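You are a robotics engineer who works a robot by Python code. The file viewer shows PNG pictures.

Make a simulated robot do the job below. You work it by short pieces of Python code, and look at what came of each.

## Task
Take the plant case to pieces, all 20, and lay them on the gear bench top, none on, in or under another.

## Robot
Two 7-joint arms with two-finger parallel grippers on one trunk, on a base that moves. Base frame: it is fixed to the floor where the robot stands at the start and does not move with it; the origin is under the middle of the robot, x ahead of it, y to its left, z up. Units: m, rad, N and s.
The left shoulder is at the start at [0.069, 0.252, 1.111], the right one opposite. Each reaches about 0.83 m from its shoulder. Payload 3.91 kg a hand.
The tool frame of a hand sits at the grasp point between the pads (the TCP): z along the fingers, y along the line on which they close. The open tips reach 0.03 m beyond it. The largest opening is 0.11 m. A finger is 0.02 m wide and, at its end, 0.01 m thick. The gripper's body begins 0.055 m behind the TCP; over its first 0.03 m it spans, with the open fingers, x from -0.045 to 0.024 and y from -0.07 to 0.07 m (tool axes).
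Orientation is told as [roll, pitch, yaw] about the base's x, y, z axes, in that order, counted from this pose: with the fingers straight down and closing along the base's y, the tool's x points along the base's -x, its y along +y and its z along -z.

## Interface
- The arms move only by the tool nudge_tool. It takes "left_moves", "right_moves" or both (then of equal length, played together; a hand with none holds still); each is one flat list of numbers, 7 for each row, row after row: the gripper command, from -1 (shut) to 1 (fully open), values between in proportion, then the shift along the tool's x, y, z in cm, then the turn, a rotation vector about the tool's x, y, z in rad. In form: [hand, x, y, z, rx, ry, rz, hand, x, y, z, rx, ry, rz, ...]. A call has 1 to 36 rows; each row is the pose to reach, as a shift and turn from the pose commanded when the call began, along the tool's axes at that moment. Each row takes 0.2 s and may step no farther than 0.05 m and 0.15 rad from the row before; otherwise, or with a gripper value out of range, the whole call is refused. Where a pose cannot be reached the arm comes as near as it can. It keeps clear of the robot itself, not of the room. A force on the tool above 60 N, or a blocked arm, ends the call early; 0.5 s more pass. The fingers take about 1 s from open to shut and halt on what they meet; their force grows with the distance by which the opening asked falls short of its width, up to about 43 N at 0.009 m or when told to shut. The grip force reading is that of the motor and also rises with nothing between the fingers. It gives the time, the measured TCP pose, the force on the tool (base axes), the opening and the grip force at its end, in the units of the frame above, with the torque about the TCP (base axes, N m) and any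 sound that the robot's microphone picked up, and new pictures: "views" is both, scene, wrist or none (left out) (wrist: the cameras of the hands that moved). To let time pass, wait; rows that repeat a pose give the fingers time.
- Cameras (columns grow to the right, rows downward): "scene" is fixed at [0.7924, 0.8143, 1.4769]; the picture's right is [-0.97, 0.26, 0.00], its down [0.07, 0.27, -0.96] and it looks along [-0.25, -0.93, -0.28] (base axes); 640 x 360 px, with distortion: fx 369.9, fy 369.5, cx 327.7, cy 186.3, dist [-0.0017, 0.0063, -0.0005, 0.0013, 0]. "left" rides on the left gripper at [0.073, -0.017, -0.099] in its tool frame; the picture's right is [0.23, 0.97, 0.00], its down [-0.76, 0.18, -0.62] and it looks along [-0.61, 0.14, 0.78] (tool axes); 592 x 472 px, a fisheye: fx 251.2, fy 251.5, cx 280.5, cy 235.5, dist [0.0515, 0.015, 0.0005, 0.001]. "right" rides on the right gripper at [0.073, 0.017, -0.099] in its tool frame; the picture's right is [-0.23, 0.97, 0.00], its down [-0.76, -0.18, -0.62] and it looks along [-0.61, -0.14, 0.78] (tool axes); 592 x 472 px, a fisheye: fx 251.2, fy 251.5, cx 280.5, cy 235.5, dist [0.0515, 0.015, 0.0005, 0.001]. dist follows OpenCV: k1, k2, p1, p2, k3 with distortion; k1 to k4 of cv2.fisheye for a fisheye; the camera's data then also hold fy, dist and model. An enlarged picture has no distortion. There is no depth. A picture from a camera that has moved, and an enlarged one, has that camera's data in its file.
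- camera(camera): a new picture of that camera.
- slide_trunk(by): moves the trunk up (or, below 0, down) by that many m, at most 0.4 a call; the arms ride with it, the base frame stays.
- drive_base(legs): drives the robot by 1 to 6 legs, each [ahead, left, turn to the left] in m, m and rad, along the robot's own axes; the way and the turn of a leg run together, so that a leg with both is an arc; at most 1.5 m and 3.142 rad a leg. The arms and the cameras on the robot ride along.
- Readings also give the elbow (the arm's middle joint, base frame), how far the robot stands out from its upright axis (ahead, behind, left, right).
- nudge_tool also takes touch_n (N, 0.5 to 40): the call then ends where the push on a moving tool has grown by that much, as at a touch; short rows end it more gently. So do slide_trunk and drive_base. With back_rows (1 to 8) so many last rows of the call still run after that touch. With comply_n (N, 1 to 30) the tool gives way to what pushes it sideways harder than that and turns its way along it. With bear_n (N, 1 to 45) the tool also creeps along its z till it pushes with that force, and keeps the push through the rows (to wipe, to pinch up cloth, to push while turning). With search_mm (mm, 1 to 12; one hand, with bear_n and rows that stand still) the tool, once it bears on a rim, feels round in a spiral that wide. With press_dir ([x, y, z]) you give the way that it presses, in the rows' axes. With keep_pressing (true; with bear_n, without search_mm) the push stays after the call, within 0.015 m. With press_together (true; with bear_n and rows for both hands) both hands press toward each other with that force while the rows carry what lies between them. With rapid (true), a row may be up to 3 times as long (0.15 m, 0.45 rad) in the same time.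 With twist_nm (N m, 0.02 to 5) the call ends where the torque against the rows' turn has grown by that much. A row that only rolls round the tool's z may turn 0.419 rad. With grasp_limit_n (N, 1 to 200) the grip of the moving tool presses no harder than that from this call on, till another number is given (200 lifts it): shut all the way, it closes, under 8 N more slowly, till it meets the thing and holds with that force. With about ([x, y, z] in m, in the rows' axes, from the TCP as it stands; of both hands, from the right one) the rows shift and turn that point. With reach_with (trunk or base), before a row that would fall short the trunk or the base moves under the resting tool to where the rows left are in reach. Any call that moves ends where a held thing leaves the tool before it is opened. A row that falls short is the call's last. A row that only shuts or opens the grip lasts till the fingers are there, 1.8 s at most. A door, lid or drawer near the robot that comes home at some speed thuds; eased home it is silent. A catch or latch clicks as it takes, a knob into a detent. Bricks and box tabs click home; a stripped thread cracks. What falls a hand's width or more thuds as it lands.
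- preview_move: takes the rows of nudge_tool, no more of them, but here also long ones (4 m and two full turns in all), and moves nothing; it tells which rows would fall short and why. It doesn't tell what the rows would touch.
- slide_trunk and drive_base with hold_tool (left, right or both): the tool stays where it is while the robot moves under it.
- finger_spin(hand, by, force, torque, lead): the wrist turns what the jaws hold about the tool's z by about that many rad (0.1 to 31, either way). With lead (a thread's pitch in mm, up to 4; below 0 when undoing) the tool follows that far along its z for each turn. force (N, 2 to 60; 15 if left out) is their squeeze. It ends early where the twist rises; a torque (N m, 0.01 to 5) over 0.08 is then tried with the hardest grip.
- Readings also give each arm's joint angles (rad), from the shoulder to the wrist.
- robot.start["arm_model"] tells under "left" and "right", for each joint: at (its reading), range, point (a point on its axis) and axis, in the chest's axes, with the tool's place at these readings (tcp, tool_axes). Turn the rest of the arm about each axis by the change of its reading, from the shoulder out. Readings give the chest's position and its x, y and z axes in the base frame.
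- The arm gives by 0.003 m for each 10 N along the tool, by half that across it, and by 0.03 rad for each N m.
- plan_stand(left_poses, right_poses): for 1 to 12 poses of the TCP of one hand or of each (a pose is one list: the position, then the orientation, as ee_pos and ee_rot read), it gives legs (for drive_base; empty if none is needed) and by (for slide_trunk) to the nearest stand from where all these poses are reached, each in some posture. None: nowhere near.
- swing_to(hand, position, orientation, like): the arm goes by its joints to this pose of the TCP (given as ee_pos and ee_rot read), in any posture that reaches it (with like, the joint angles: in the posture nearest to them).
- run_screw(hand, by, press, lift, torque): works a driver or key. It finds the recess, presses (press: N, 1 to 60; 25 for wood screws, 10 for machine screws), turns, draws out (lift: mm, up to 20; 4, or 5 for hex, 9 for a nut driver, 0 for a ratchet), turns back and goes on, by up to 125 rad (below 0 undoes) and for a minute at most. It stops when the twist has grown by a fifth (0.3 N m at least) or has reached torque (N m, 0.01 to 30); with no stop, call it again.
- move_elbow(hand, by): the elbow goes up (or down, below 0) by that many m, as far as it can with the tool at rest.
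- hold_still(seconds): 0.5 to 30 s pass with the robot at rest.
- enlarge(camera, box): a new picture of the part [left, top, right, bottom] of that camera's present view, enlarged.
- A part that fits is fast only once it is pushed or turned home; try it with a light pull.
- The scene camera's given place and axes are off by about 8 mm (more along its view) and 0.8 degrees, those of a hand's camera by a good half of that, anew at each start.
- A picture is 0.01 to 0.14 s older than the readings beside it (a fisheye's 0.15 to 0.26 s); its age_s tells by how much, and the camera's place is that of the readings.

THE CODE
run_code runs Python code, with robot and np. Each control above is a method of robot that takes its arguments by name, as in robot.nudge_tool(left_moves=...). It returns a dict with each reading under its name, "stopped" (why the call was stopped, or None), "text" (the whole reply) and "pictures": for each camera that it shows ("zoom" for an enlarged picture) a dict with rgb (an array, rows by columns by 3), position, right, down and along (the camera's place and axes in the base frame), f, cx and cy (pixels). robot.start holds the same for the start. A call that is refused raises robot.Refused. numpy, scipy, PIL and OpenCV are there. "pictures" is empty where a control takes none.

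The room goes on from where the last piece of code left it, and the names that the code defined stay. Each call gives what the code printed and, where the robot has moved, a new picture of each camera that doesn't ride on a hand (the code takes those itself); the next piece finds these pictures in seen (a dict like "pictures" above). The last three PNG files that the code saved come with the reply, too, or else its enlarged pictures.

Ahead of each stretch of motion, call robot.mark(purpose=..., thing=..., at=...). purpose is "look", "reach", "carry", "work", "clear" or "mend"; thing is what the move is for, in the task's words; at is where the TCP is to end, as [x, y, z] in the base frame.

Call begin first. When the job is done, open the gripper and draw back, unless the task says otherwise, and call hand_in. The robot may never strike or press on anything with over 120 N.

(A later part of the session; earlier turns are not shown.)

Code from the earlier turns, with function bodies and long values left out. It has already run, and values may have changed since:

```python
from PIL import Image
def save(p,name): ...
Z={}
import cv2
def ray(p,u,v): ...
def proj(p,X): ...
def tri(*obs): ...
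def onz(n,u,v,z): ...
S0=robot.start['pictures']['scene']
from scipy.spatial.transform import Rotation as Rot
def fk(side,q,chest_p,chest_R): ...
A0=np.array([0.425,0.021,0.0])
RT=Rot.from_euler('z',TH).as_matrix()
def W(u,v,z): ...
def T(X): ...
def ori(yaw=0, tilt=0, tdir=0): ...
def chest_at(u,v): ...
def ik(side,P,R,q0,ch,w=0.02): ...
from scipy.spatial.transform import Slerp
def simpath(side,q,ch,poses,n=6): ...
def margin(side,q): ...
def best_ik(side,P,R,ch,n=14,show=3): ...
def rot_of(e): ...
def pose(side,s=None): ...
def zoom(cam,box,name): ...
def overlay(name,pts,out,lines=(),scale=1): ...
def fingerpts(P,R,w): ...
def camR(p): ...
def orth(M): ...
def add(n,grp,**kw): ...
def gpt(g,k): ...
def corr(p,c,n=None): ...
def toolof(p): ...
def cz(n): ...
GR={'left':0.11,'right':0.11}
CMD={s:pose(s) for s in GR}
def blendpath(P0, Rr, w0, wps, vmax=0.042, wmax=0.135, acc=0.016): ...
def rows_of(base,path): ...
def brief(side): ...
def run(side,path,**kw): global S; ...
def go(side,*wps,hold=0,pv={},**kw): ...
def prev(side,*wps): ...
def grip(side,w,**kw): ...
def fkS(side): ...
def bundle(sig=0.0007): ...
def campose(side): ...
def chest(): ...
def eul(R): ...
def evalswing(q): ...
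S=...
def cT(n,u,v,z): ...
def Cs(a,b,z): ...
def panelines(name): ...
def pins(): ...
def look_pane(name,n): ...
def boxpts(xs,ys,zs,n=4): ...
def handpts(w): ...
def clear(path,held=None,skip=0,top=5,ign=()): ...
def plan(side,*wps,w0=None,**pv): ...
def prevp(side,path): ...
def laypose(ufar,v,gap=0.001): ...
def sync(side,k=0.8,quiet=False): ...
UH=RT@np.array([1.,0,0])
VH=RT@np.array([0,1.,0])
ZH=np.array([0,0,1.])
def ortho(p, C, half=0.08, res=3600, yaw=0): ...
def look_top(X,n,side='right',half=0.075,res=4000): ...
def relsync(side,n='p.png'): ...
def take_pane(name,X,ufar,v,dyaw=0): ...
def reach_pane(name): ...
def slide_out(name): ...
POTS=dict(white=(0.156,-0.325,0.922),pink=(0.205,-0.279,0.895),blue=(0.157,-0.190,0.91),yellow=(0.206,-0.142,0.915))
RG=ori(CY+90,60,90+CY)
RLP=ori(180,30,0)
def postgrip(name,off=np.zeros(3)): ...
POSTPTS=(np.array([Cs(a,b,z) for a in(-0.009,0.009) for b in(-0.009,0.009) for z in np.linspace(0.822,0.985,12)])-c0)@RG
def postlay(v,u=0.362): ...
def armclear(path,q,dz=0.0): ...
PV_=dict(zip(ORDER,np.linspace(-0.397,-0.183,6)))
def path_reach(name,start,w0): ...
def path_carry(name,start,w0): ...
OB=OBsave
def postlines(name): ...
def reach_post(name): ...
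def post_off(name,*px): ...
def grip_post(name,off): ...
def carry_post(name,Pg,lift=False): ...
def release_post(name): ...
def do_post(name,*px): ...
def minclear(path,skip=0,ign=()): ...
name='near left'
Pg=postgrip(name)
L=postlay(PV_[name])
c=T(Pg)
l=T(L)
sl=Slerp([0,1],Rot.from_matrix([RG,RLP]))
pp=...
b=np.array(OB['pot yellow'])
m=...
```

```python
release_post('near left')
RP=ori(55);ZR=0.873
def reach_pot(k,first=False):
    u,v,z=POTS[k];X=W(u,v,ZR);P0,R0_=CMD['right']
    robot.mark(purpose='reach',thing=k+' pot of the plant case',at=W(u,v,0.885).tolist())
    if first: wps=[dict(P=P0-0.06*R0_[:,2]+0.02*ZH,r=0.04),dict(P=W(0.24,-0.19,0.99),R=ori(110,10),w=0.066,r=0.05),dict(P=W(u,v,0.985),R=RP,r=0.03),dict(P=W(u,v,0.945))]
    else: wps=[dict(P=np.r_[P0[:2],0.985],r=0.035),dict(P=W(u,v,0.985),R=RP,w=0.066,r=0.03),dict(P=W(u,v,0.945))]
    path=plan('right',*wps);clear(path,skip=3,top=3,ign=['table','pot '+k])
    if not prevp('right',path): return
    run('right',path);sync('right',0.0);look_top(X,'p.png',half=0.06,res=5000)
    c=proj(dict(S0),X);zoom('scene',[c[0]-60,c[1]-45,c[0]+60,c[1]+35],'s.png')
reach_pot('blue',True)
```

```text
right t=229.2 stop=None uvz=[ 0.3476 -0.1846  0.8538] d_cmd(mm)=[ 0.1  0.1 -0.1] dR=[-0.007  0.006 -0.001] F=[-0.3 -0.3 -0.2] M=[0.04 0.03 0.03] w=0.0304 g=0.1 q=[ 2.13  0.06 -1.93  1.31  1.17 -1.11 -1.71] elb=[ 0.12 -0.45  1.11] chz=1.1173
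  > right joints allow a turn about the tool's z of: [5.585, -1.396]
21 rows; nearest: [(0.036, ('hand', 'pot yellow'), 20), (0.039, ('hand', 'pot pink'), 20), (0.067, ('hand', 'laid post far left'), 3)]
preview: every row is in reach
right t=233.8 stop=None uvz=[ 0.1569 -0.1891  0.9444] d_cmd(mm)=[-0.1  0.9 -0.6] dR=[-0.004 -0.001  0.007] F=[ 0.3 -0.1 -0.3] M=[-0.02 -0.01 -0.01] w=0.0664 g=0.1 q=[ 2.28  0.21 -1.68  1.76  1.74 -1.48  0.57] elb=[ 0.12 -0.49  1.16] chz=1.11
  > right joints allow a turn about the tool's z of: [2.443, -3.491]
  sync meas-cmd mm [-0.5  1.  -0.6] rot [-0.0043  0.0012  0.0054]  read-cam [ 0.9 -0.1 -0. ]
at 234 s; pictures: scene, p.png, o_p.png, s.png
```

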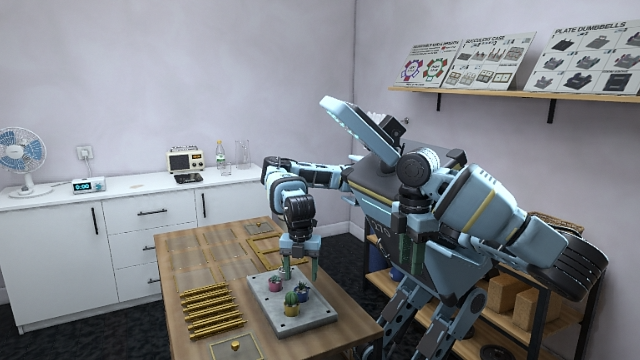

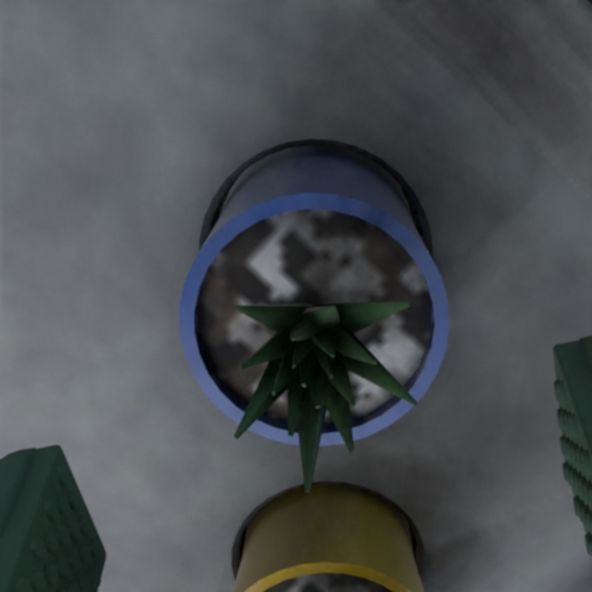

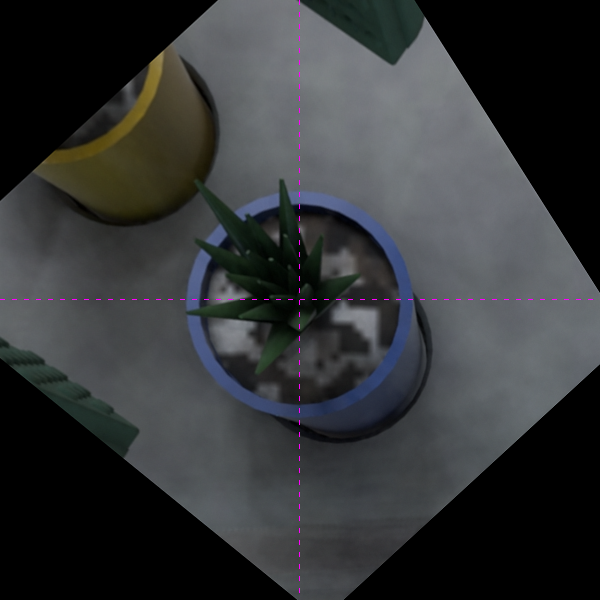

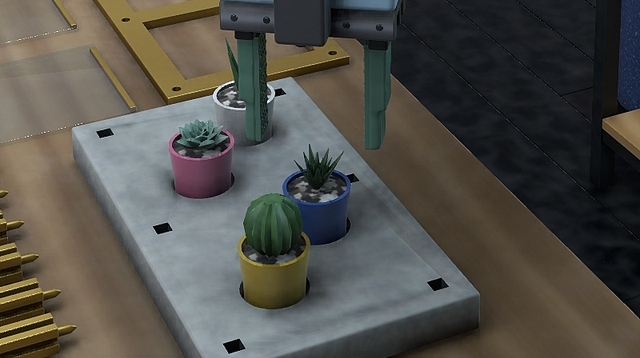

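```python
def grip_pot(k,px,zt=0.885):
    u,v,z=POTS[k];Pg=W(u-(px[1]-299.5)/5000,v-(px[0]-299.5)/5000,zt);relsync('right')
    if not go('right',dict(P=Pg,R=RP,w=0.06,v=0.022)): return None
    grip('right',0.0,grasp_limit_n=12)
    F=RT.T@np.array(S['right_ft_force'])
    if not(0.04<S['right_width']<0.049) or np.abs(F).max()>5: print('CHECK GRIP');return None
    return Pg
POTPL=dict(white=-0.36,pink=-0.285,blue=-0.21,yellow=-0.135)
Pg=grip_pot('blue',(301,305))
if Pg is not None:
    robot.mark(purpose='carry',thing='blue pot of the plant case',at=W(0.047,POTPL['blue'],0.87).tolist())
    go('right',dict(P=Pg+0.04*ZH,v=0.012),touch_n=12)
    c=proj(dict(S0),Pg);zoom('scene',[c[0]-35,c[1]-25,c[0]+35,c[1]+25],'s.png');zoom('right',[200,80,390,260],'r.png')
```

```text
right t=235.3 stop=None uvz=[ 0.1556 -0.1915  0.8845] d_cmd(mm)=[-0.3 -1.2 -0.5] dR=[-0.005  0.002 -0.001] F=[-0.6 -0.3 -0.6] M=[0.03 0.03 0.03] w=0.0598 g=0.0 q=[ 2.18  0.21 -1.74  1.77  1.63 -1.4   0.59] elb=[ 0.12 -0.49  1.12] chz=1.11
  > right joints allow a turn about the tool's z of: [2.443, -3.491]
right t=236.7 stop=None uvz=[ 0.1556 -0.1914  0.8847] d_cmd(mm)=[-0.3 -1.1 -0.3] dR=[-0.005  0.002 -0.001] F=[-0.1  0.7  0.5] M=[-0.03  0.03  0.02] w=0.044 g=9.4 q=[ 2.18  0.21 -1.74  1.77  1.63 -1.41  0.59] elb=[ 0.12 -0.49  1.12] chz=1.11
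  > right joints allow a turn about the tool's z of: [2.443, -3.491]
right t=238.8 stop=None uvz=[ 0.1553 -0.1912  0.9254] d_cmd(mm)=[-0.6 -0.9  0.4] dR=[-0.005  0.002 -0.001] F=[-0.  -0.1 -1.1] M=[ 0.03 -0.03  0.  ] w=0.044 g=8.8 q=[ 2.26  0.21 -1.7   1.77  1.71 -1.46  0.58] elb=[ 0.12 -0.5   1.15] chz=1.1085
  > right joints allow a turn about the tool's z of: [2.443, -3.491]
at 239 s; pictures: scene, s.png, r.png
```

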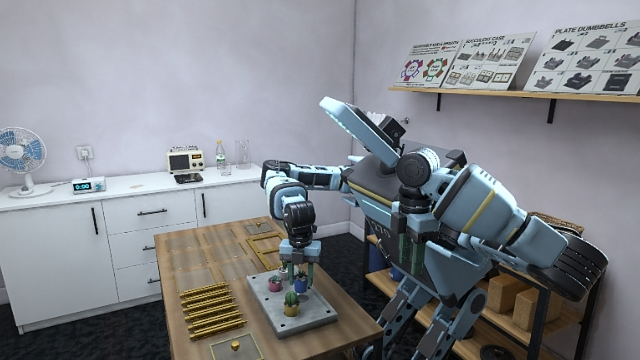

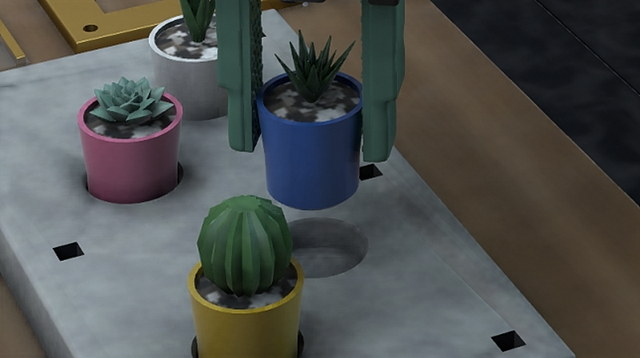

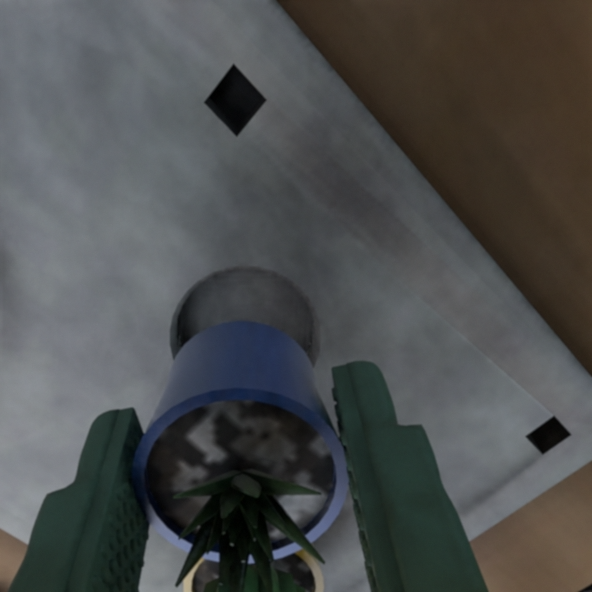

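```python
POTPTS=boxpts((-0.021,0.021),(-0.021,0.021),(0.012,0.056),3)
def place_pot(k,pre=[],zt=0.885):
    L=W(0.047,POTPL[k],zt-0.011);OB.pop('pot '+k,None)
    path=plan('right',*pre,dict(P=np.r_[L[:2],zt+0.042],R=RP,r=0.02),dict(P=L+0.014*ZH));clear(path,POTPTS,skip=len(pre)*4,top=4,ign=['table'])
    if not prevp('right',path): return
    if not run('right',path): return
    sync('right')
    go('right',dict(P=L-0.009*ZH,R=RP,v=0.005),touch_n=2.5)
    OB['pot '+k]=((0.024,0.07),(POTPL[k]-0.023,POTPL[k]+0.023),(0.8,POTS[k][2]-0.011))
    c=proj(dict(S0),L);zoom('scene',[c[0]-45,c[1]-25,c[0]+45,c[1]+30],'s.png');zoom('right',[170,50,420,260],'r.png')
place_pot('blue')
```

```text
6 rows; nearest: [(0.017, ('held', 'base'), 5), (0.023, ('held', 'pot yellow'), 0), (0.033, ('hand', 'pot yellow'), 0), (0.035, ('hand', 'base'), 5)]
preview: every row is in reach
right t=240.4 stop=None uvz=[ 0.045  -0.2107  0.8871] d_cmd(mm)=[-2.  -0.7 -0.9] dR=[-0.005  0.002 -0.001] F=[-0.  -0.6 -0.5] M=[0.01 0.03 0.  ] w=0.044 g=9.2 q=[ 2.22  0.24 -1.76  2.16  1.59 -1.38  0.95] elb=[ 0.12 -0.5   1.14] chz=1.1123
  > right joints allow a turn about the tool's z of: [2.094, -3.84]
  sync meas-cmd mm [-1.9 -1.1 -0.8] rot [-0.005   0.0015 -0.0013]  read-cam [-0.2  0.8 -0.2]
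right t=242.1 stop=stopped in row 5 (right hand): the force on the tool changed by as much as was asked; the commanded pose now lies on the row's line, as far along as the tool got uvz=[ 0.049  -0.2103  0.8687] d_cmd(mm)=[ 2.  -0.3  3.7] dR=[ 0.002 -0.004 -0.004] F=[0.  0.1 0.8] M=[ 0.01 -0.03  0.01] w=0.044 g=9.7 q=[ 2.18  0.24 -1.79  2.15  1.53 -1.35  0.95] elb=[ 0.12 -0.5   1.13] chz=1.1123
  > right joints allow a turn about the tool's z of: [2.094, -3.84]
  > stopped in row 5 (right hand): the force on the tool changed by as much as was asked; the commanded pose now lies on the row's line, as far along as the tool got
at 242 s; pictures: scene, s.png, r.png
```

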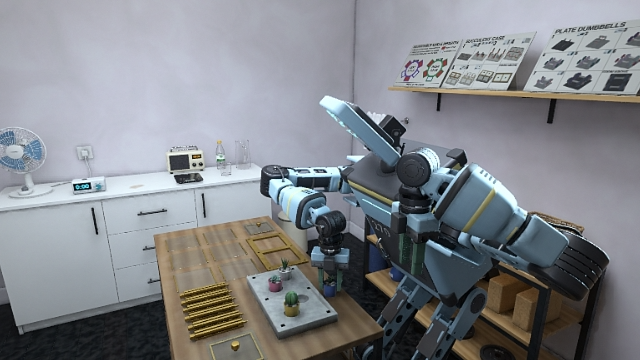

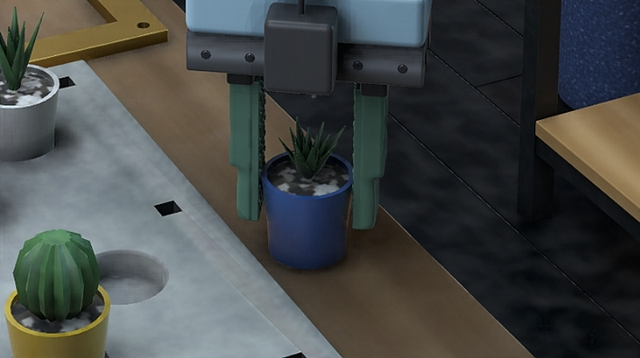

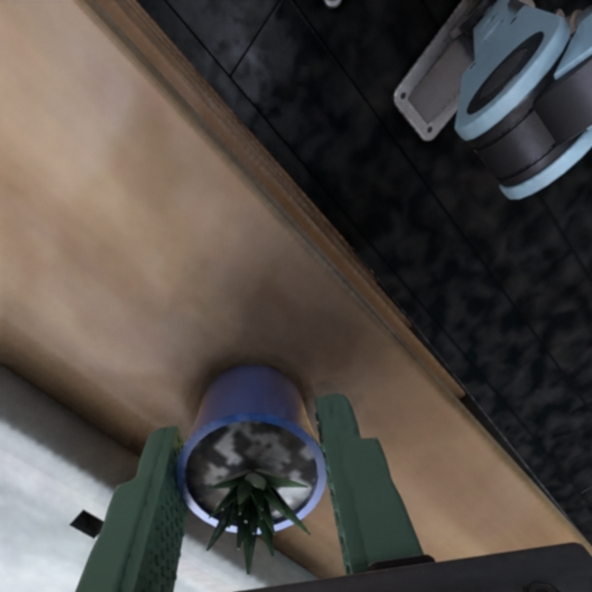

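```python
def release_pot(k):
    robot.mark(purpose='clear',thing=k+' pot of the plant case',at=(CMD['right'][0]+0.09*ZH).tolist())
    grip('right',0.058)
release_pot('blue')
reach_pot('yellow')
```

```text
right t=242.7 stop=None uvz=[ 0.0489 -0.211   0.8693] d_cmd(mm)=[-0.1 -0.7  0.6] dR=[ 0.002 -0.001  0.   ] F=[ 0.2  0.9 -0.1] M=[-0.02  0.   -0.02] w=0.058 g=0.1 q=[ 2.18  0.24 -1.79  2.15  1.53 -1.35  0.95] elb=[ 0.12 -0.51  1.13] chz=1.1123
  > right joints allow a turn about the tool's z of: [2.094, -3.84]
10 rows; nearest: [(0.05, ('hand', 'pot blue'), 3), (0.072, ('hand', 'base'), 9), (0.081, ('hand', 'pot pink'), 5)]
preview: every row is in reach
right t=245.3 stop=None uvz=[ 0.2055 -0.1406  0.9456] d_cmd(mm)=[-0.5  1.4  0.6] dR=[-0.004  0.005  0.002] F=[ 0.3 -0.1  1.2] M=[ 0.   -0.03  0.04] w=0.0661 g=0.1 q=[ 2.26  0.04 -1.66  1.44  1.75 -1.51  0.42] elb=[ 0.12 -0.43  1.15] chz=1.1069
  > right joints allow a turn about the tool's z of: [2.618, -3.316]
  sync meas-cmd mm [-0.7  1.1  0.1] rot [-0.0037  0.004   0.0008]  read-cam [0.4 0.7 0.9]
at 245 s; pictures: scene, p.png, o_p.png, s.png
```

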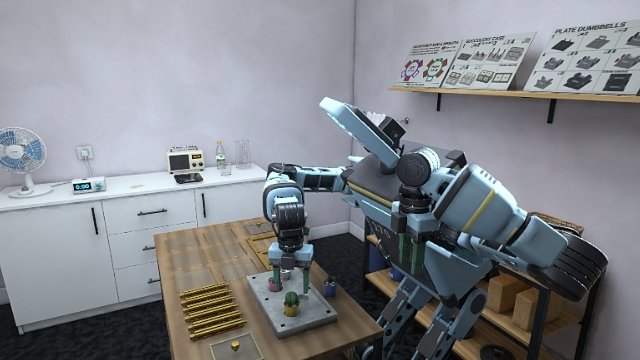

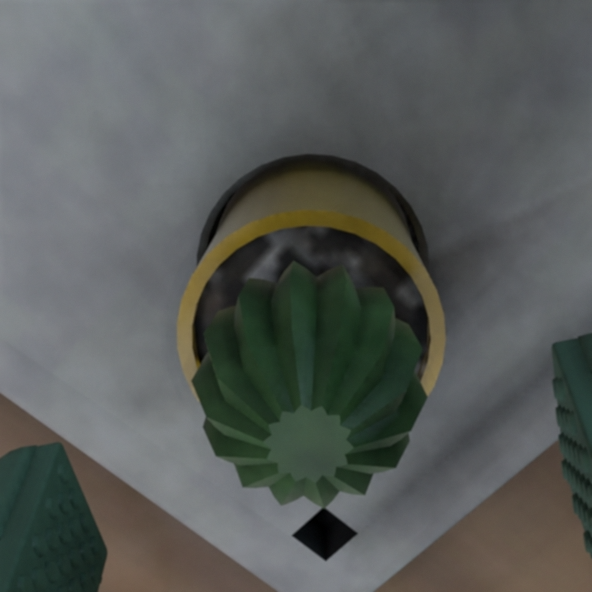

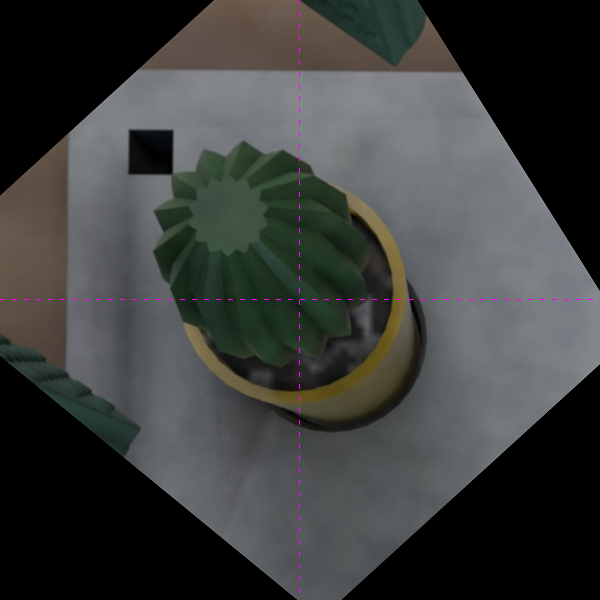

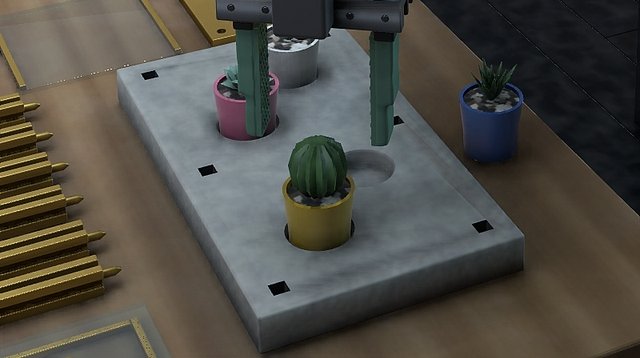

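```python
POTPL['yellow']=-0.128
def do_pot(k,px,zt=0.885):
    L=W(0.047,POTPL[k],zt-0.016);u,v,_=POTS[k]
    if not prevp('right',plan('right',dict(P=W(u,v,zt)),dict(P=W(u,v,zt+0.04)),dict(P=np.r_[L[:2],zt+0.04]),dict(P=L))): return
    Pg=grip_pot(k,px,zt)
    if Pg is None: return
    robot.mark(purpose='carry',thing=k+' pot of the plant case',at=L.tolist());OB.pop('pot '+k,None)
    path=plan('right',dict(P=Pg+0.016*ZH,v=0.012,r=0.002),dict(P=Pg+0.042*ZH,v=0.02,r=0.015),dict(P=np.r_[L[:2],zt+0.042],R=RP,r=0.02,v=0.035),dict(P=L+0.012*ZH));clear(path,POTPTS,skip=4,top=4,ign=['table'])
    if not run('right',path): return
    sync('right')
    go('right',dict(P=L-0.006*ZH,R=RP,v=0.005),touch_n=2.5)
    OB['pot '+k]=((0.024,0.07),(POTPL[k]-0.023,POTPL[k]+0.023),(0.8,POTS[k][2]-0.016))
    c=proj(dict(S0),L);zoom('scene',[c[0]-45,c[1]-25,c[0]+45,c[1]+30],'s.png');zoom('right',[170,50,420,260],'r.png')
do_pot('yellow',(293,290))
```

```text
preview: every row is in reach
right t=246.6 stop=None uvz=[ 0.2079 -0.1396  0.8859] d_cmd(mm)=[0.  1.1 0.9] dR=[ 0.005  0.002 -0.001] F=[0.6 0.3 0.1] M=[-0.01 -0.04 -0.03] w=0.0599 g=0.0 q=[ 2.16  0.03 -1.72  1.43  1.66 -1.44  0.43] elb=[ 0.12 -0.43  1.11] chz=1.1069
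  > right joints allow a turn about the tool's z of: [2.618, -3.316]
right t=248.1 stop=None uvz=[ 0.2077 -0.1395  0.8856] d_cmd(mm)=[-0.2  1.2  0.6] dR=[ 0.005  0.002 -0.001] F=[ 0.8  0.3 -0.2] M=[0.01 0.02 0.01] w=0.0442 g=8.6 q=[ 2.16  0.03 -1.72  1.43  1.66 -1.43  0.43] elb=[ 0.12 -0.43  1.11] chz=1.1069
  > right joints allow a turn about the tool's z of: [2.618, -3.316]
10 rows; nearest: [(0.017, ('held', 'base'), 9), (0.03, ('held', 'pot blue'), 9), (0.033, ('hand', 'base'), 9), (0.041, ('hand', 'pot blue'), 8)]
right t=250.5 stop=None uvz=[ 0.0465 -0.1282  0.881 ] d_cmd(mm)=[-0.5 -0.2  0. ] dR=[ 0.005  0.002 -0.003] F=[-0.4 -0.   0.2] M=[-0.01  0.03  0.  ] w=0.0442 g=8.9 q=[ 2.2  -0.   -1.74  1.93  1.61 -1.37  0.96] elb=[ 0.12 -0.42  1.12] chz=1.109
  > right joints allow a turn about the tool's z of: [2.094, -3.84]
  sync meas-cmd mm [-0.7 -0.8  0. ] rot [ 0.0039  0.0009 -0.0033]  read-cam [ 0.3  1.4 -0. ]
right t=251.9 stop=stopped in row 4 (right hand): the force on the tool changed by as much as was asked; the commanded pose now lies on the row's line, as far along as the tool got uvz=[ 0.0478 -0.1281  0.8688] d_cmd(mm)=[ 0.8 -0.1  5.8] dR=[ 0.004 -0.    -0.003] F=[ 0.4 -0.2  0.2] M=[ 0.05 -0.02  0.  ] w=0.0442 g=8.3 q=[ 2.18 -0.01 -1.76  1.92  1.59 -1.36  0.96] elb=[ 0.12 -0.42  1.12] chz=1.1089
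  > right joints allow a turn about the tool's z of: [2.094, -3.84]
  > stopped in row 4 (right hand): the force on the tool changed by as much as was asked; the commanded pose now lies on the row's line, as far along as the tool got
at 252 s; pictures: scene, s.png, r.png
```

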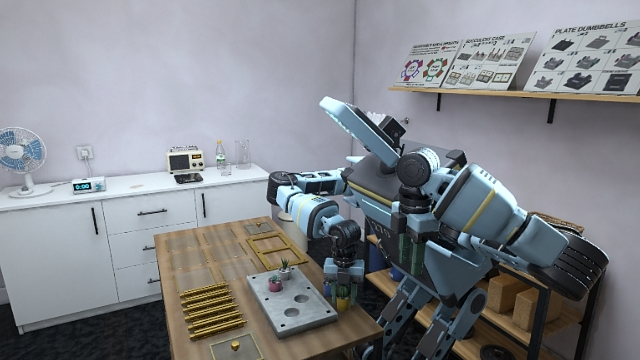

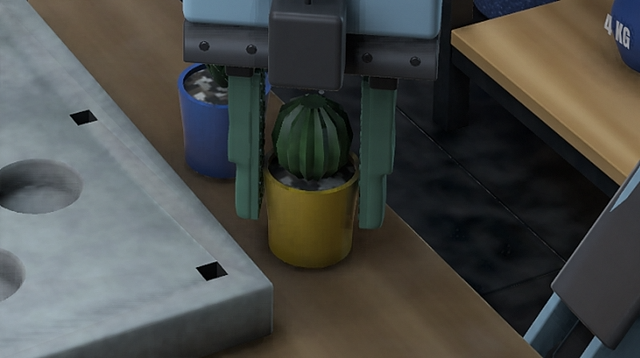

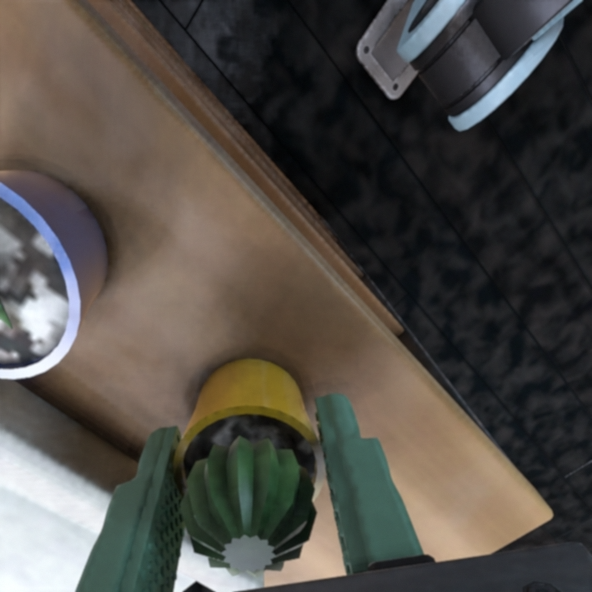

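```python
POTPL['white']=-0.372;POTPL['pink']=-0.291
release_pot('yellow')
reach_pot('white')
```

```text
right t=252.5 stop=None uvz=[ 0.0477 -0.1282  0.8688] d_cmd(mm)=[-0.1 -0.1  0. ] dR=[-0.001 -0.     0.011] F=[ 0.3 -0.2  0.8] M=[0.01 0.04 0.  ] w=0.0582 g=0.1 q=[ 2.18 -0.01 -1.76  1.92  1.59 -1.36  0.95] elb=[ 0.12 -0.42  1.12] chz=1.109
  > right joints allow a turn about the tool's z of: [2.094, -3.84]
11 rows; nearest: [(0.039, ('hand', 'pot pink'), 10), (0.052, ('hand', 'pot yellow'), 3), (0.055, ('hand', 'pot blue'), 3)]
preview: every row is in reach
right t=255.3 stop=None uvz=[ 0.156  -0.324   0.9456] d_cmd(mm)=[0.  1.  0.6] dR=[-0.     0.001  0.012] F=[ 0.3  0.5 -0.1] M=[-0.02 -0.03 -0.03] w=0.0663 g=0.0 q=[ 2.23  0.61 -1.62  2.02  1.69 -1.56  0.43] elb=[ 0.08 -0.62  1.14] chz=1.11
  > right joints allow a turn about the tool's z of: [2.618, -3.316]
  sync meas-cmd mm [0.8 0.4 0.9] rot [-0.0015  0.0011  0.0111]  read-cam [-1.5  1.1 -0.6]
at 255 s; pictures: scene, p.png, o_p.png, s.png
```

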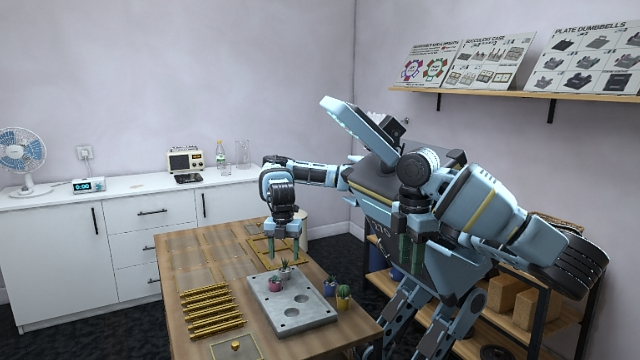

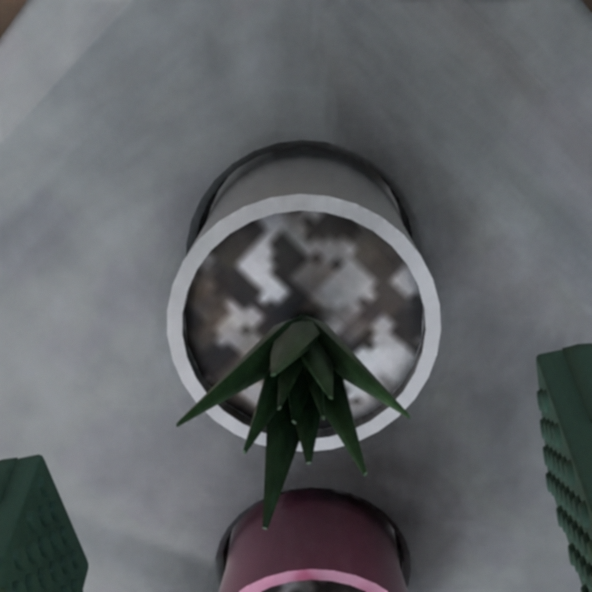

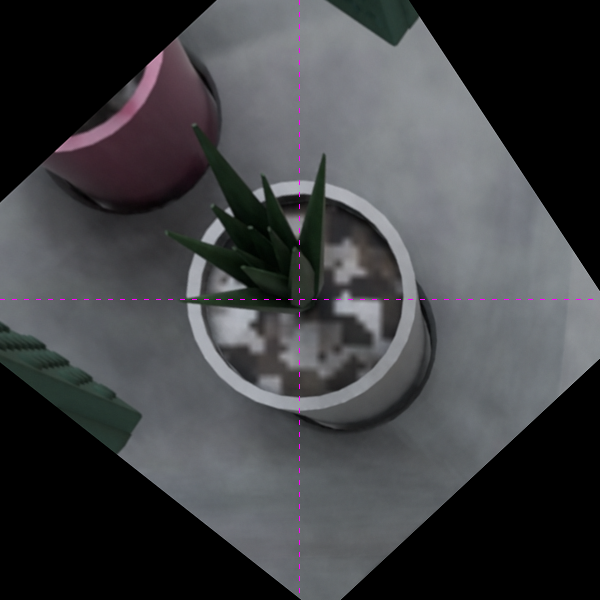

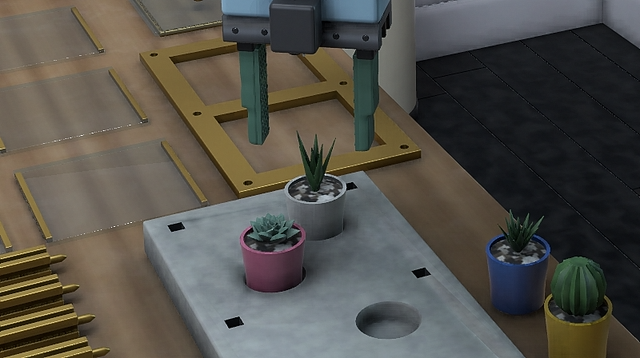

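```python
do_pot('white',(302,295),zt=0.888)
```

```text
preview: every row is in reach
right t=256.5 stop=None uvz=[ 0.157  -0.3245  0.8872] d_cmd(mm)=[ 0.1  1.  -0.8] dR=[-0.005  0.006  0.003] F=[-0.3 -0.1 -0.9] M=[-0.01  0.02 -0.01] w=0.0604 g=0.1 q=[ 2.15  0.61 -1.7   2.02  1.58 -1.47  0.45] elb=[ 0.08 -0.62  1.11] chz=1.1069
  > right joints allow a turn about the tool's z of: [2.443, -3.316]
right t=258.1 stop=None uvz=[ 0.157  -0.3227  0.8879] d_cmd(mm)=[ 0.1  2.8 -0.1] dR=[-0.005  0.002  0.002] F=[-0.4 -0.7 -0.3] M=[-0.01  0.01  0.02] w=0.0443 g=8.1 q=[ 2.15  0.61 -1.7   2.02  1.58 -1.47  0.45] elb=[ 0.08 -0.62  1.11] chz=1.1069
  > right joints allow a turn about the tool's z of: [2.443, -3.316]
9 rows; nearest: [(0.017, ('held', 'base'), 8), (0.029, ('held', 'frame'), 8), (0.034, ('hand', 'base'), 8), (0.051, ('hand', 'frame'), 8)]
right t=260.4 stop=None uvz=[ 0.0476 -0.3695  0.884 ] d_cmd(mm)=[0.6 2.5 0. ] dR=[-0.005 -0.002  0.002] F=[ 0.1 -0.5 -1.5] M=[-0.03  0.03  0.03] w=0.0443 g=8.6 q=[ 2.15  0.82 -1.73  2.46  1.5  -1.47  0.68] elb=[ 0.04 -0.68  1.11] chz=1.1092
  > right joints allow a turn about the tool's z of: [2.269, -3.665]
  sync meas-cmd mm [0.8 1.5 0.3] rot [-0.0046 -0.0014  0.0013]  read-cam [-0.4  2.1 -0.6]
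right t=261.7 stop=stopped in row 4 (right hand): the force on the tool changed by as much as was asked; the commanded pose now lies on the row's line, as far along as the tool got uvz=[ 0.0458 -0.3717  0.8721] d_cmd(mm)=[-1.2  0.3  6.1] dR=[-0.005 -0.002  0.002] F=[0.7 0.4 0.1] M=[-0.01 -0.06 -0.01] w=0.0443 g=7.9 q=[ 2.12  0.82 -1.74  2.46  1.46 -1.46  0.68] elb=[ 0.04 -0.68  1.1 ] chz=1.1091
  > right joints allow a turn about the tool's z of: [2.269, -3.665]
  > stopped in row 4 (right hand): the force on the tool changed by as much as was asked; the commanded pose now lies on the row's line, as far along as the tool got
at 262 s; pictures: scene, s.png, r.png
```

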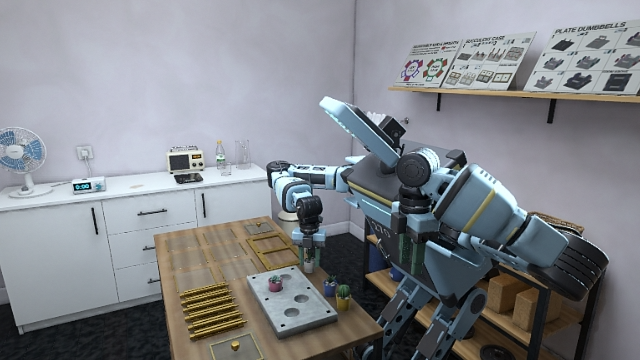

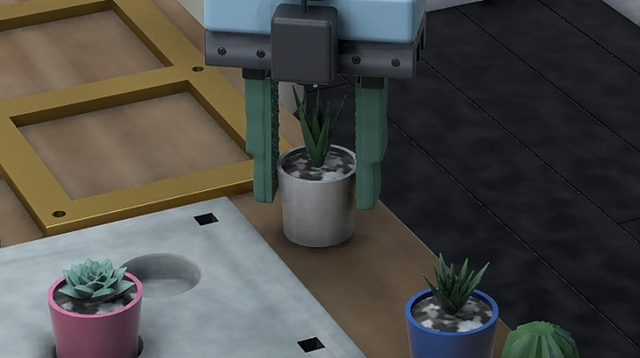

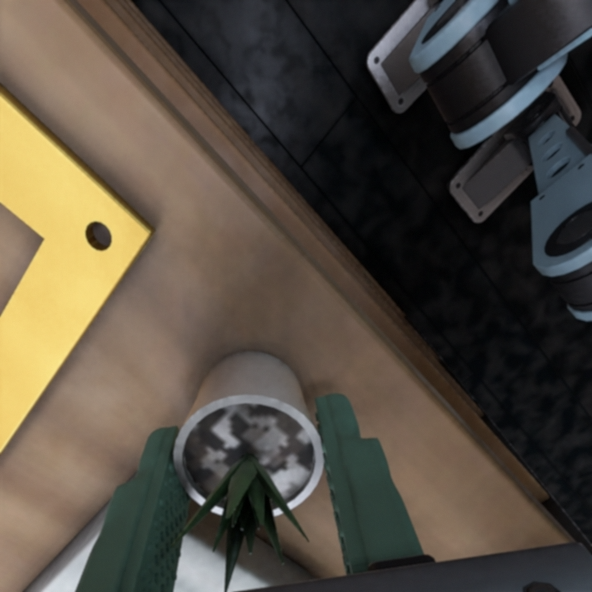

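```python
release_pot('white')
reach_pot('pink')
```

```text
right t=262.3 stop=None uvz=[ 0.0473 -0.3726  0.8723] d_cmd(mm)=[ 1.5 -0.8  0.2] dR=[0. 0. 0.] F=[-0.6 -0.2 -0.1] M=[0.   0.01 0.03] w=0.058 g=0.1 q=[ 2.12  0.82 -1.74  2.46  1.46 -1.46  0.68] elb=[ 0.04 -0.68  1.1 ] chz=1.1091
  > right joints allow a turn about the tool's z of: [2.269, -3.665]
10 rows; nearest: [(0.046, ('hand', 'pot white'), 3), (0.072, ('hand', 'base'), 9), (0.087, ('hand', 'pot blue'), 5)]
preview: every row is in reach
right t=264.7 stop=None uvz=[ 0.2052 -0.2777  0.9457] d_cmd(mm)=[0.2 1.3 0.7] dR=[ 0.003 -0.001  0.003] F=[ 0.  -0.3  0.2] M=[ 0.01 -0.01  0.01] w=0.066 g=0.2 q=[ 2.24  0.44 -1.63  1.77  1.7  -1.54  0.36] elb=[ 0.1  -0.57  1.14] chz=1.1047
  > right joints allow a turn about the tool's z of: [2.618, -3.316]
  sync meas-cmd mm [0.3 0.4 0.7] rot [ 0.0033 -0.0016  0.002 ]  read-cam [-0.1  1.7  0.1]
at 265 s; pictures: scene, p.png, o_p.png, s.png
```

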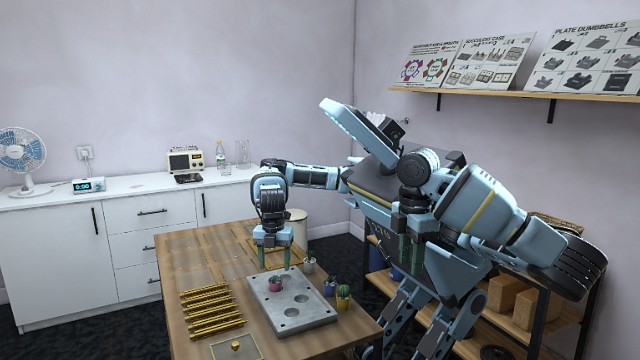

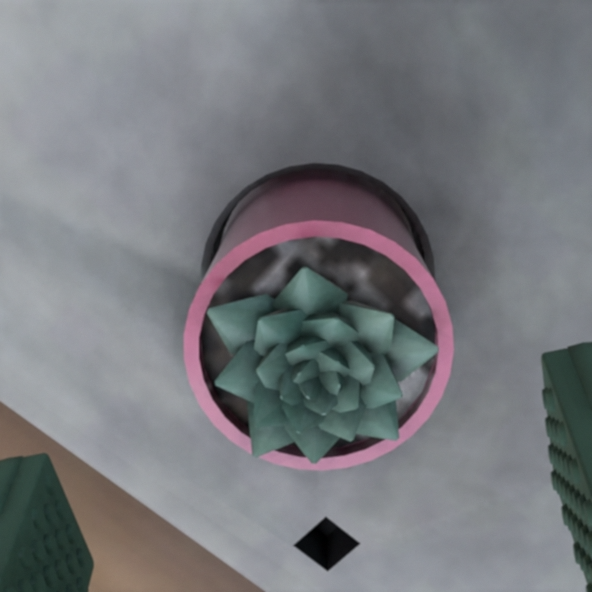

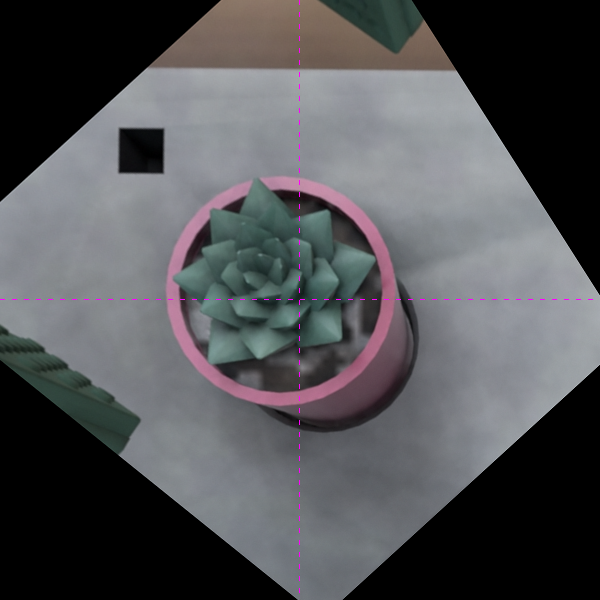

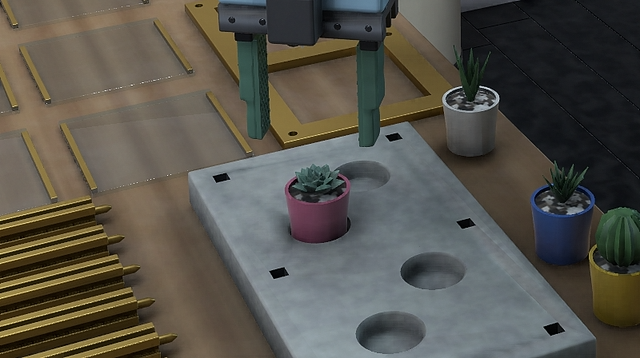

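```python
do_pot('pink',(281,290))
```

```text
preview: every row is in reach
right t=266.0 stop=None uvz=[ 0.2076 -0.2756  0.8846] d_cmd(mm)=[ 0.7 -0.3 -0.4] dR=[ 0.002 -0.003 -0.01 ] F=[-0.1  0.1  0.2] M=[0.   0.   0.01] w=0.0599 g=0.1 q=[ 2.14  0.43 -1.68  1.76  1.59 -1.47  0.38] elb=[ 0.1  -0.57  1.1 ] chz=1.1048
  > right joints allow a turn about the tool's z of: [2.618, -3.316]
right t=267.6 stop=None uvz=[ 0.2074 -0.2754  0.8847] d_cmd(mm)=[ 0.5 -0.1 -0.3] dR=[ 0.004  0.001 -0.   ] F=[-0.2 -0.2  0.2] M=[0.02 0.01 0.01] w=0.044 g=8.3 q=[ 2.14  0.43 -1.68  1.76  1.59 -1.47  0.37] elb=[ 0.1  -0.57  1.1 ] chz=1.1048
  > right joints allow a turn about the tool's z of: [2.618, -3.316]
10 rows; nearest: [(0.017, ('held', 'base'), 9), (0.026, ('held', 'pot blue'), 6), (0.029, ('held', 'pot white'), 9), (0.033, ('hand', 'base'), 9)]
right t=270.0 stop=None uvz=[ 0.0467 -0.2903  0.8827] d_cmd(mm)=[-0.3  0.7  1.7] dR=[ 0.     0.004 -0.001] F=[ 0.2  0.6 -1.4] M=[ 0.06  0.02 -0.02] w=0.044 g=8.6 q=[ 2.18  0.52 -1.71  2.34  1.55 -1.45  0.86] elb=[ 0.09 -0.59  1.11] chz=1.0998
  > right joints allow a turn about the tool's z of: [2.094, -3.84]
  sync meas-cmd mm [-0.3  0.   0.8] rot [-0.0017  0.0052 -0.001 ]  read-cam [-0.2  1.3  1.7]
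right t=271.4 stop=stopped in row 4 (right hand): the force on the tool changed by as much as was asked; the commanded pose now lies on the row's line, as far along as the tool got uvz=[ 0.048  -0.2894  0.868 ] d_cmd(mm)=[1.  1.6 5. ] dR=[0.004 0.001 0.001] F=[-1.  -0.5 -1.1] M=[ 0.01 -0.   -0.01] w=0.044 g=8.7 q=[ 2.15  0.52 -1.73  2.34  1.5  -1.44  0.86] elb=[ 0.09 -0.59  1.1 ] chz=1.0998
  > right joints allow a turn about the tool's z of: [2.094, -3.84]
  > stopped in row 4 (right hand): the force on the tool changed by as much as was asked; the commanded pose now lies on the row's line, as far along as the tool got
at 271 s; pictures: scene, s.png, r.png
```

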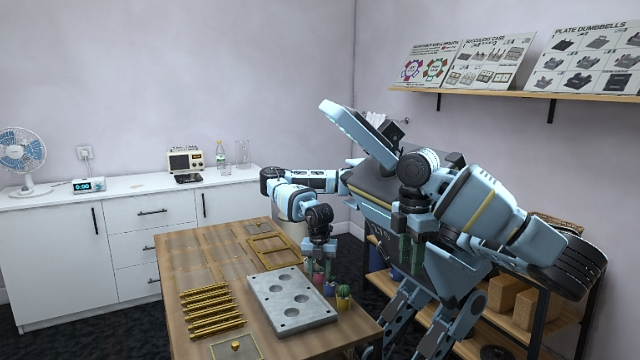

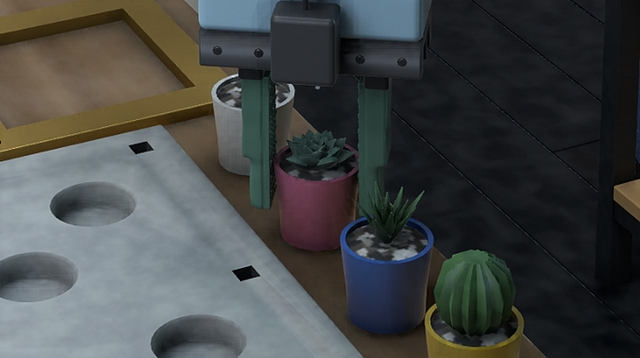

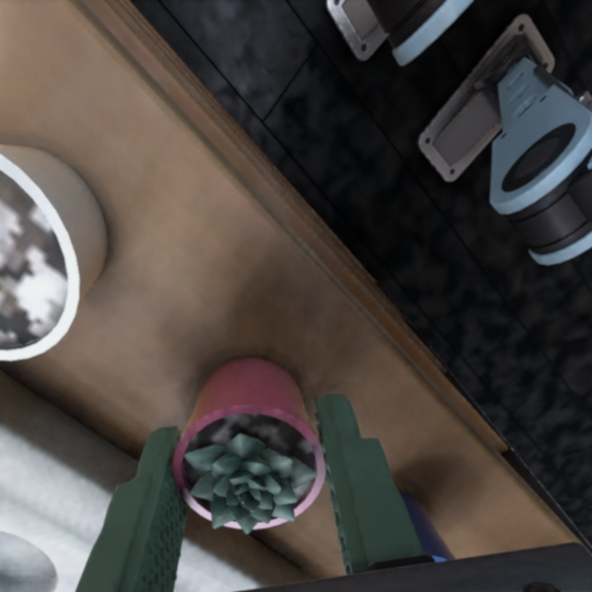

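```python
release_pot('pink')
PE=W(0.12,-0.47,1.12)
robot.mark(purpose='clear',thing='pieces of the plant case',at=PE.tolist())
P0=CMD['right'][0]
path=plan('right',dict(P=np.r_[P0[:2],1.0],r=0.04),dict(P=PE,R=ori(0),w=0.11))
clear(path,skip=3,top=3)
if prevp('right',path):
    lp=[(*CMD['left'],0.11)]*len(path)
    S=robot.nudge_tool(right_moves=rows_of(CMD['right'],path),left_moves=rows_of(CMD['left'],lp),grasp_limit_n=200)
    CMD['right']=path[-1][:2];GR['right']=GR['left']=0.11;brief('right');brief('left')
zoom('scene',[140,205,390,360],'e1.png')
Image.open('e1.png').resize((1280,716),Image.LANCZOS).save('e1.png')
p=robot.camera(camera='right')['pictures']['right'];p['cam']='right';Z['fin']=p
pc=cz(p);res=1100;us=np.arange(0.56,-0.04,-1/res);vs=np.arange(0.05,-1.0,-1/res)
X=A0+us[:,None,None]*UH+vs[None,:,None]*VH+0.823*ZH
d=X-pc['position'];c=np.stack([d@pc['right'],d@pc['down'],d@pc['along']],-1);rr=np.hypot(c[...,0],c[...,1]);t=np.arctan2(rr,c[...,2]);k=p['dist'];td=t*(1+k[0]*t**2+k[1]*t**4+k[2]*t**6+k[3]*t**8)
Image.fromarray(cv2.remap(p['rgb'],(p['cx']+p['f']*td*c[...,0]/rr).astype('f4'),(p['cy']+p['fy']*td*c[...,1]/rr).astype('f4'),cv2.INTER_CUBIC)).save('e2.png')
zoom('left',[0,120,260,300],'e3.png')
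```

```text
right t=272.1 stop=None uvz=[ 0.0485 -0.2895  0.8691] d_cmd(mm)=[ 0.5 -0.1  1.1] dR=[0. 0. 0.] F=[0.4 0.2 0.3] M=[ 0.01 -0.02 -0.03] w=0.0582 g=0.0 q=[ 2.15  0.52 -1.73  2.34  1.5  -1.44  0.86] elb=[ 0.09 -0.59  1.1 ] chz=1.0998
  > right joints allow a turn about the tool's z of: [2.094, -3.84]
13 rows; nearest: [(0.051, ('hand', 'pot white'), 3), (0.057, ('hand', 'pot blue'), 3), (0.07, ('hand', 'pot pink'), 3)]
preview: every row is in reach
right t=275.1 stop=None uvz=[ 0.1173 -0.4718  1.121 ] d_cmd(mm)=[-2.7 -1.8  1. ] dR=[ 0.     0.002 -0.003] F=[-0.1 -0.2 -0.7] M=[ 0.01 -0.04  0.01] w=0.1086 g=0.1 q=[ 2.61  0.99 -1.45  2.    2.07 -1.92  1.12] elb=[-0.03 -0.72  1.19] chz=1.0995
  > left joints allow a turn about the tool's z of: [0.698, -5.236]
  > right joints allow a turn about the tool's z of: [1.92, -4.189]
left t=275.1 stop=None uvz=[0.0502 0.149  1.1201] d_cmd(mm)=[ 0.2 -1.   0.1] dR=[ 0.002 -0.    -0.004] F=[-0.7  0.8 -0.1] M=[-0.01  0.02 -0.01] w=0.1098 g=0.1 q=[ 2.72  1.3  -1.47  2.17 -1.    2.03 -2.31] elb=[-0.11  0.36  1.16] chz=1.0995
  > left joints allow a turn about the tool's z of: [0.698, -5.236]
  > right joints allow a turn about the tool's z of: [1.92, -4.189]
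at 275 s; pictures: scene, e1.png, e2.png, e3.png
```

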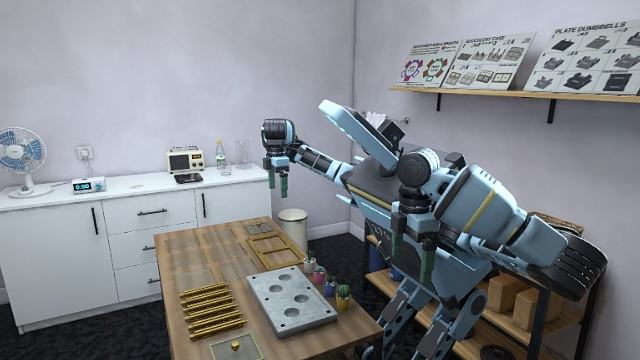

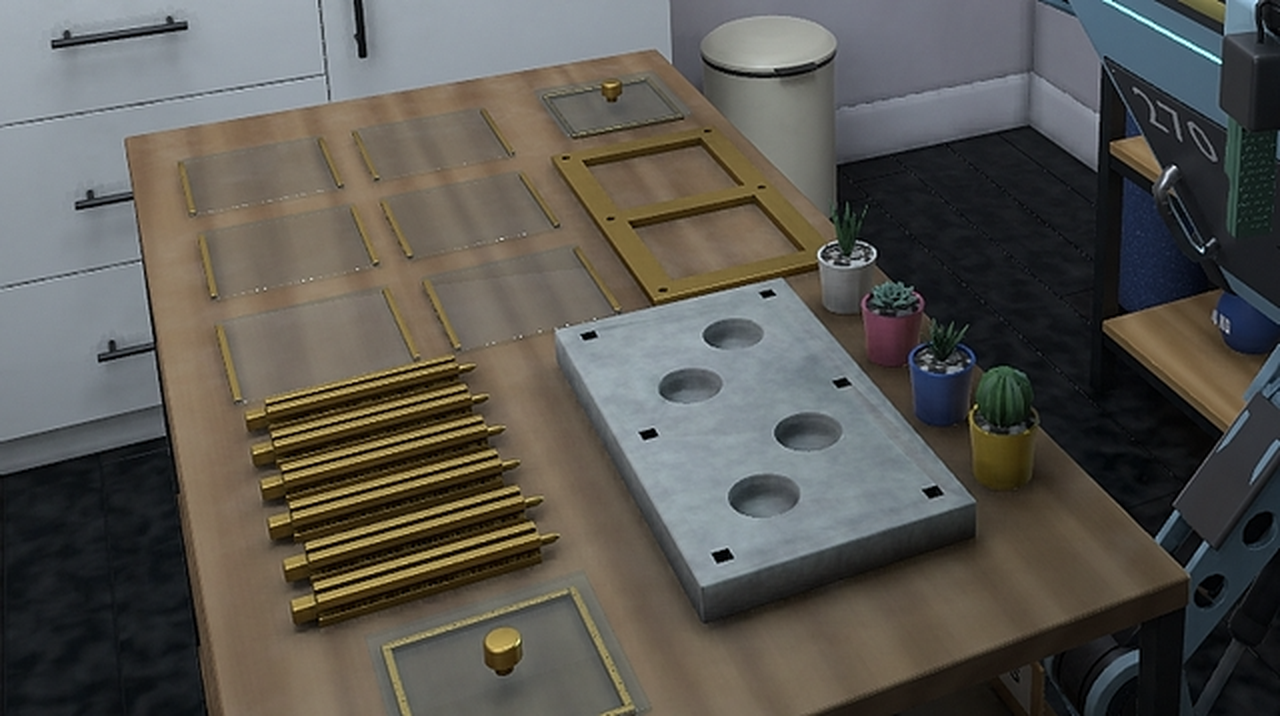

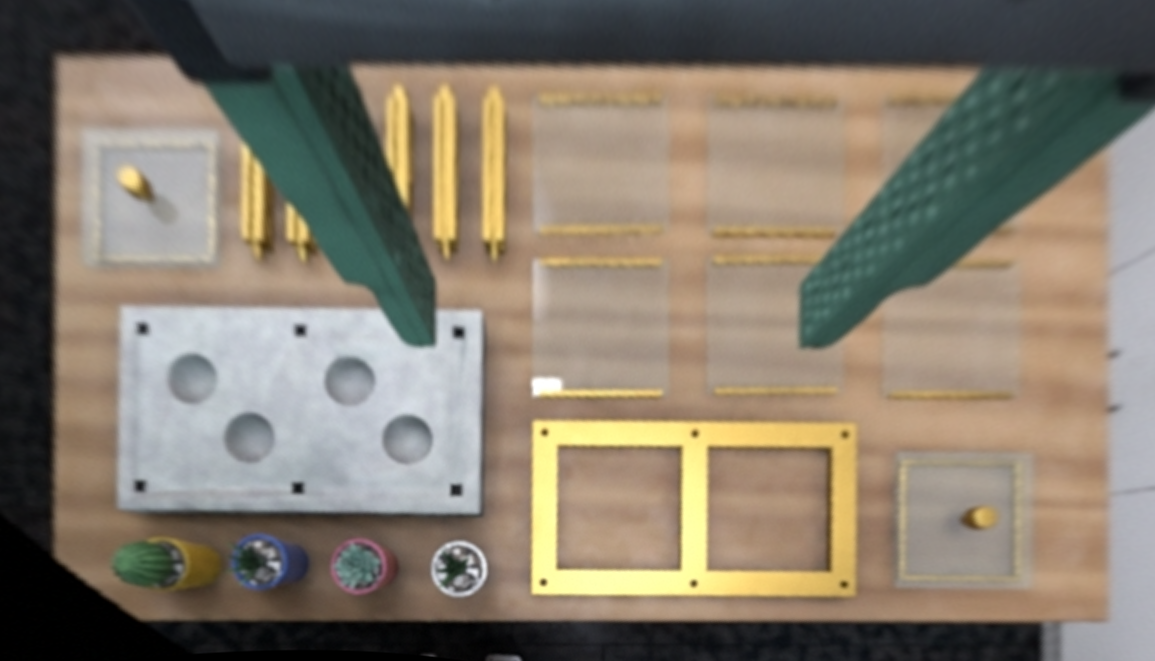

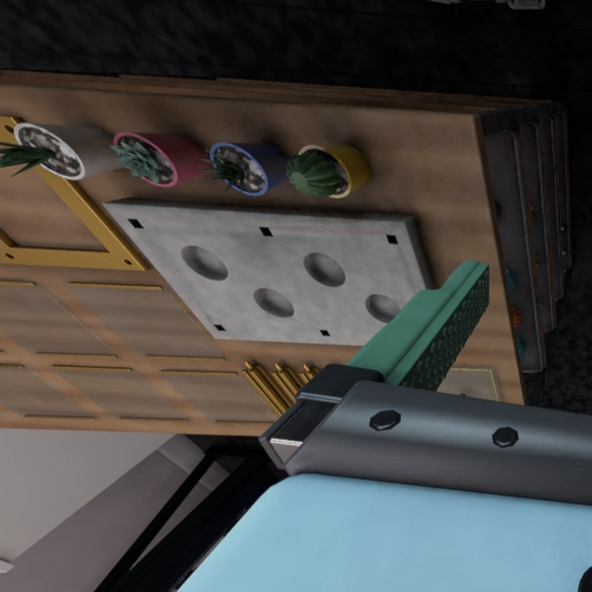

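Request:
hand_in()

```text
Handed in.
```

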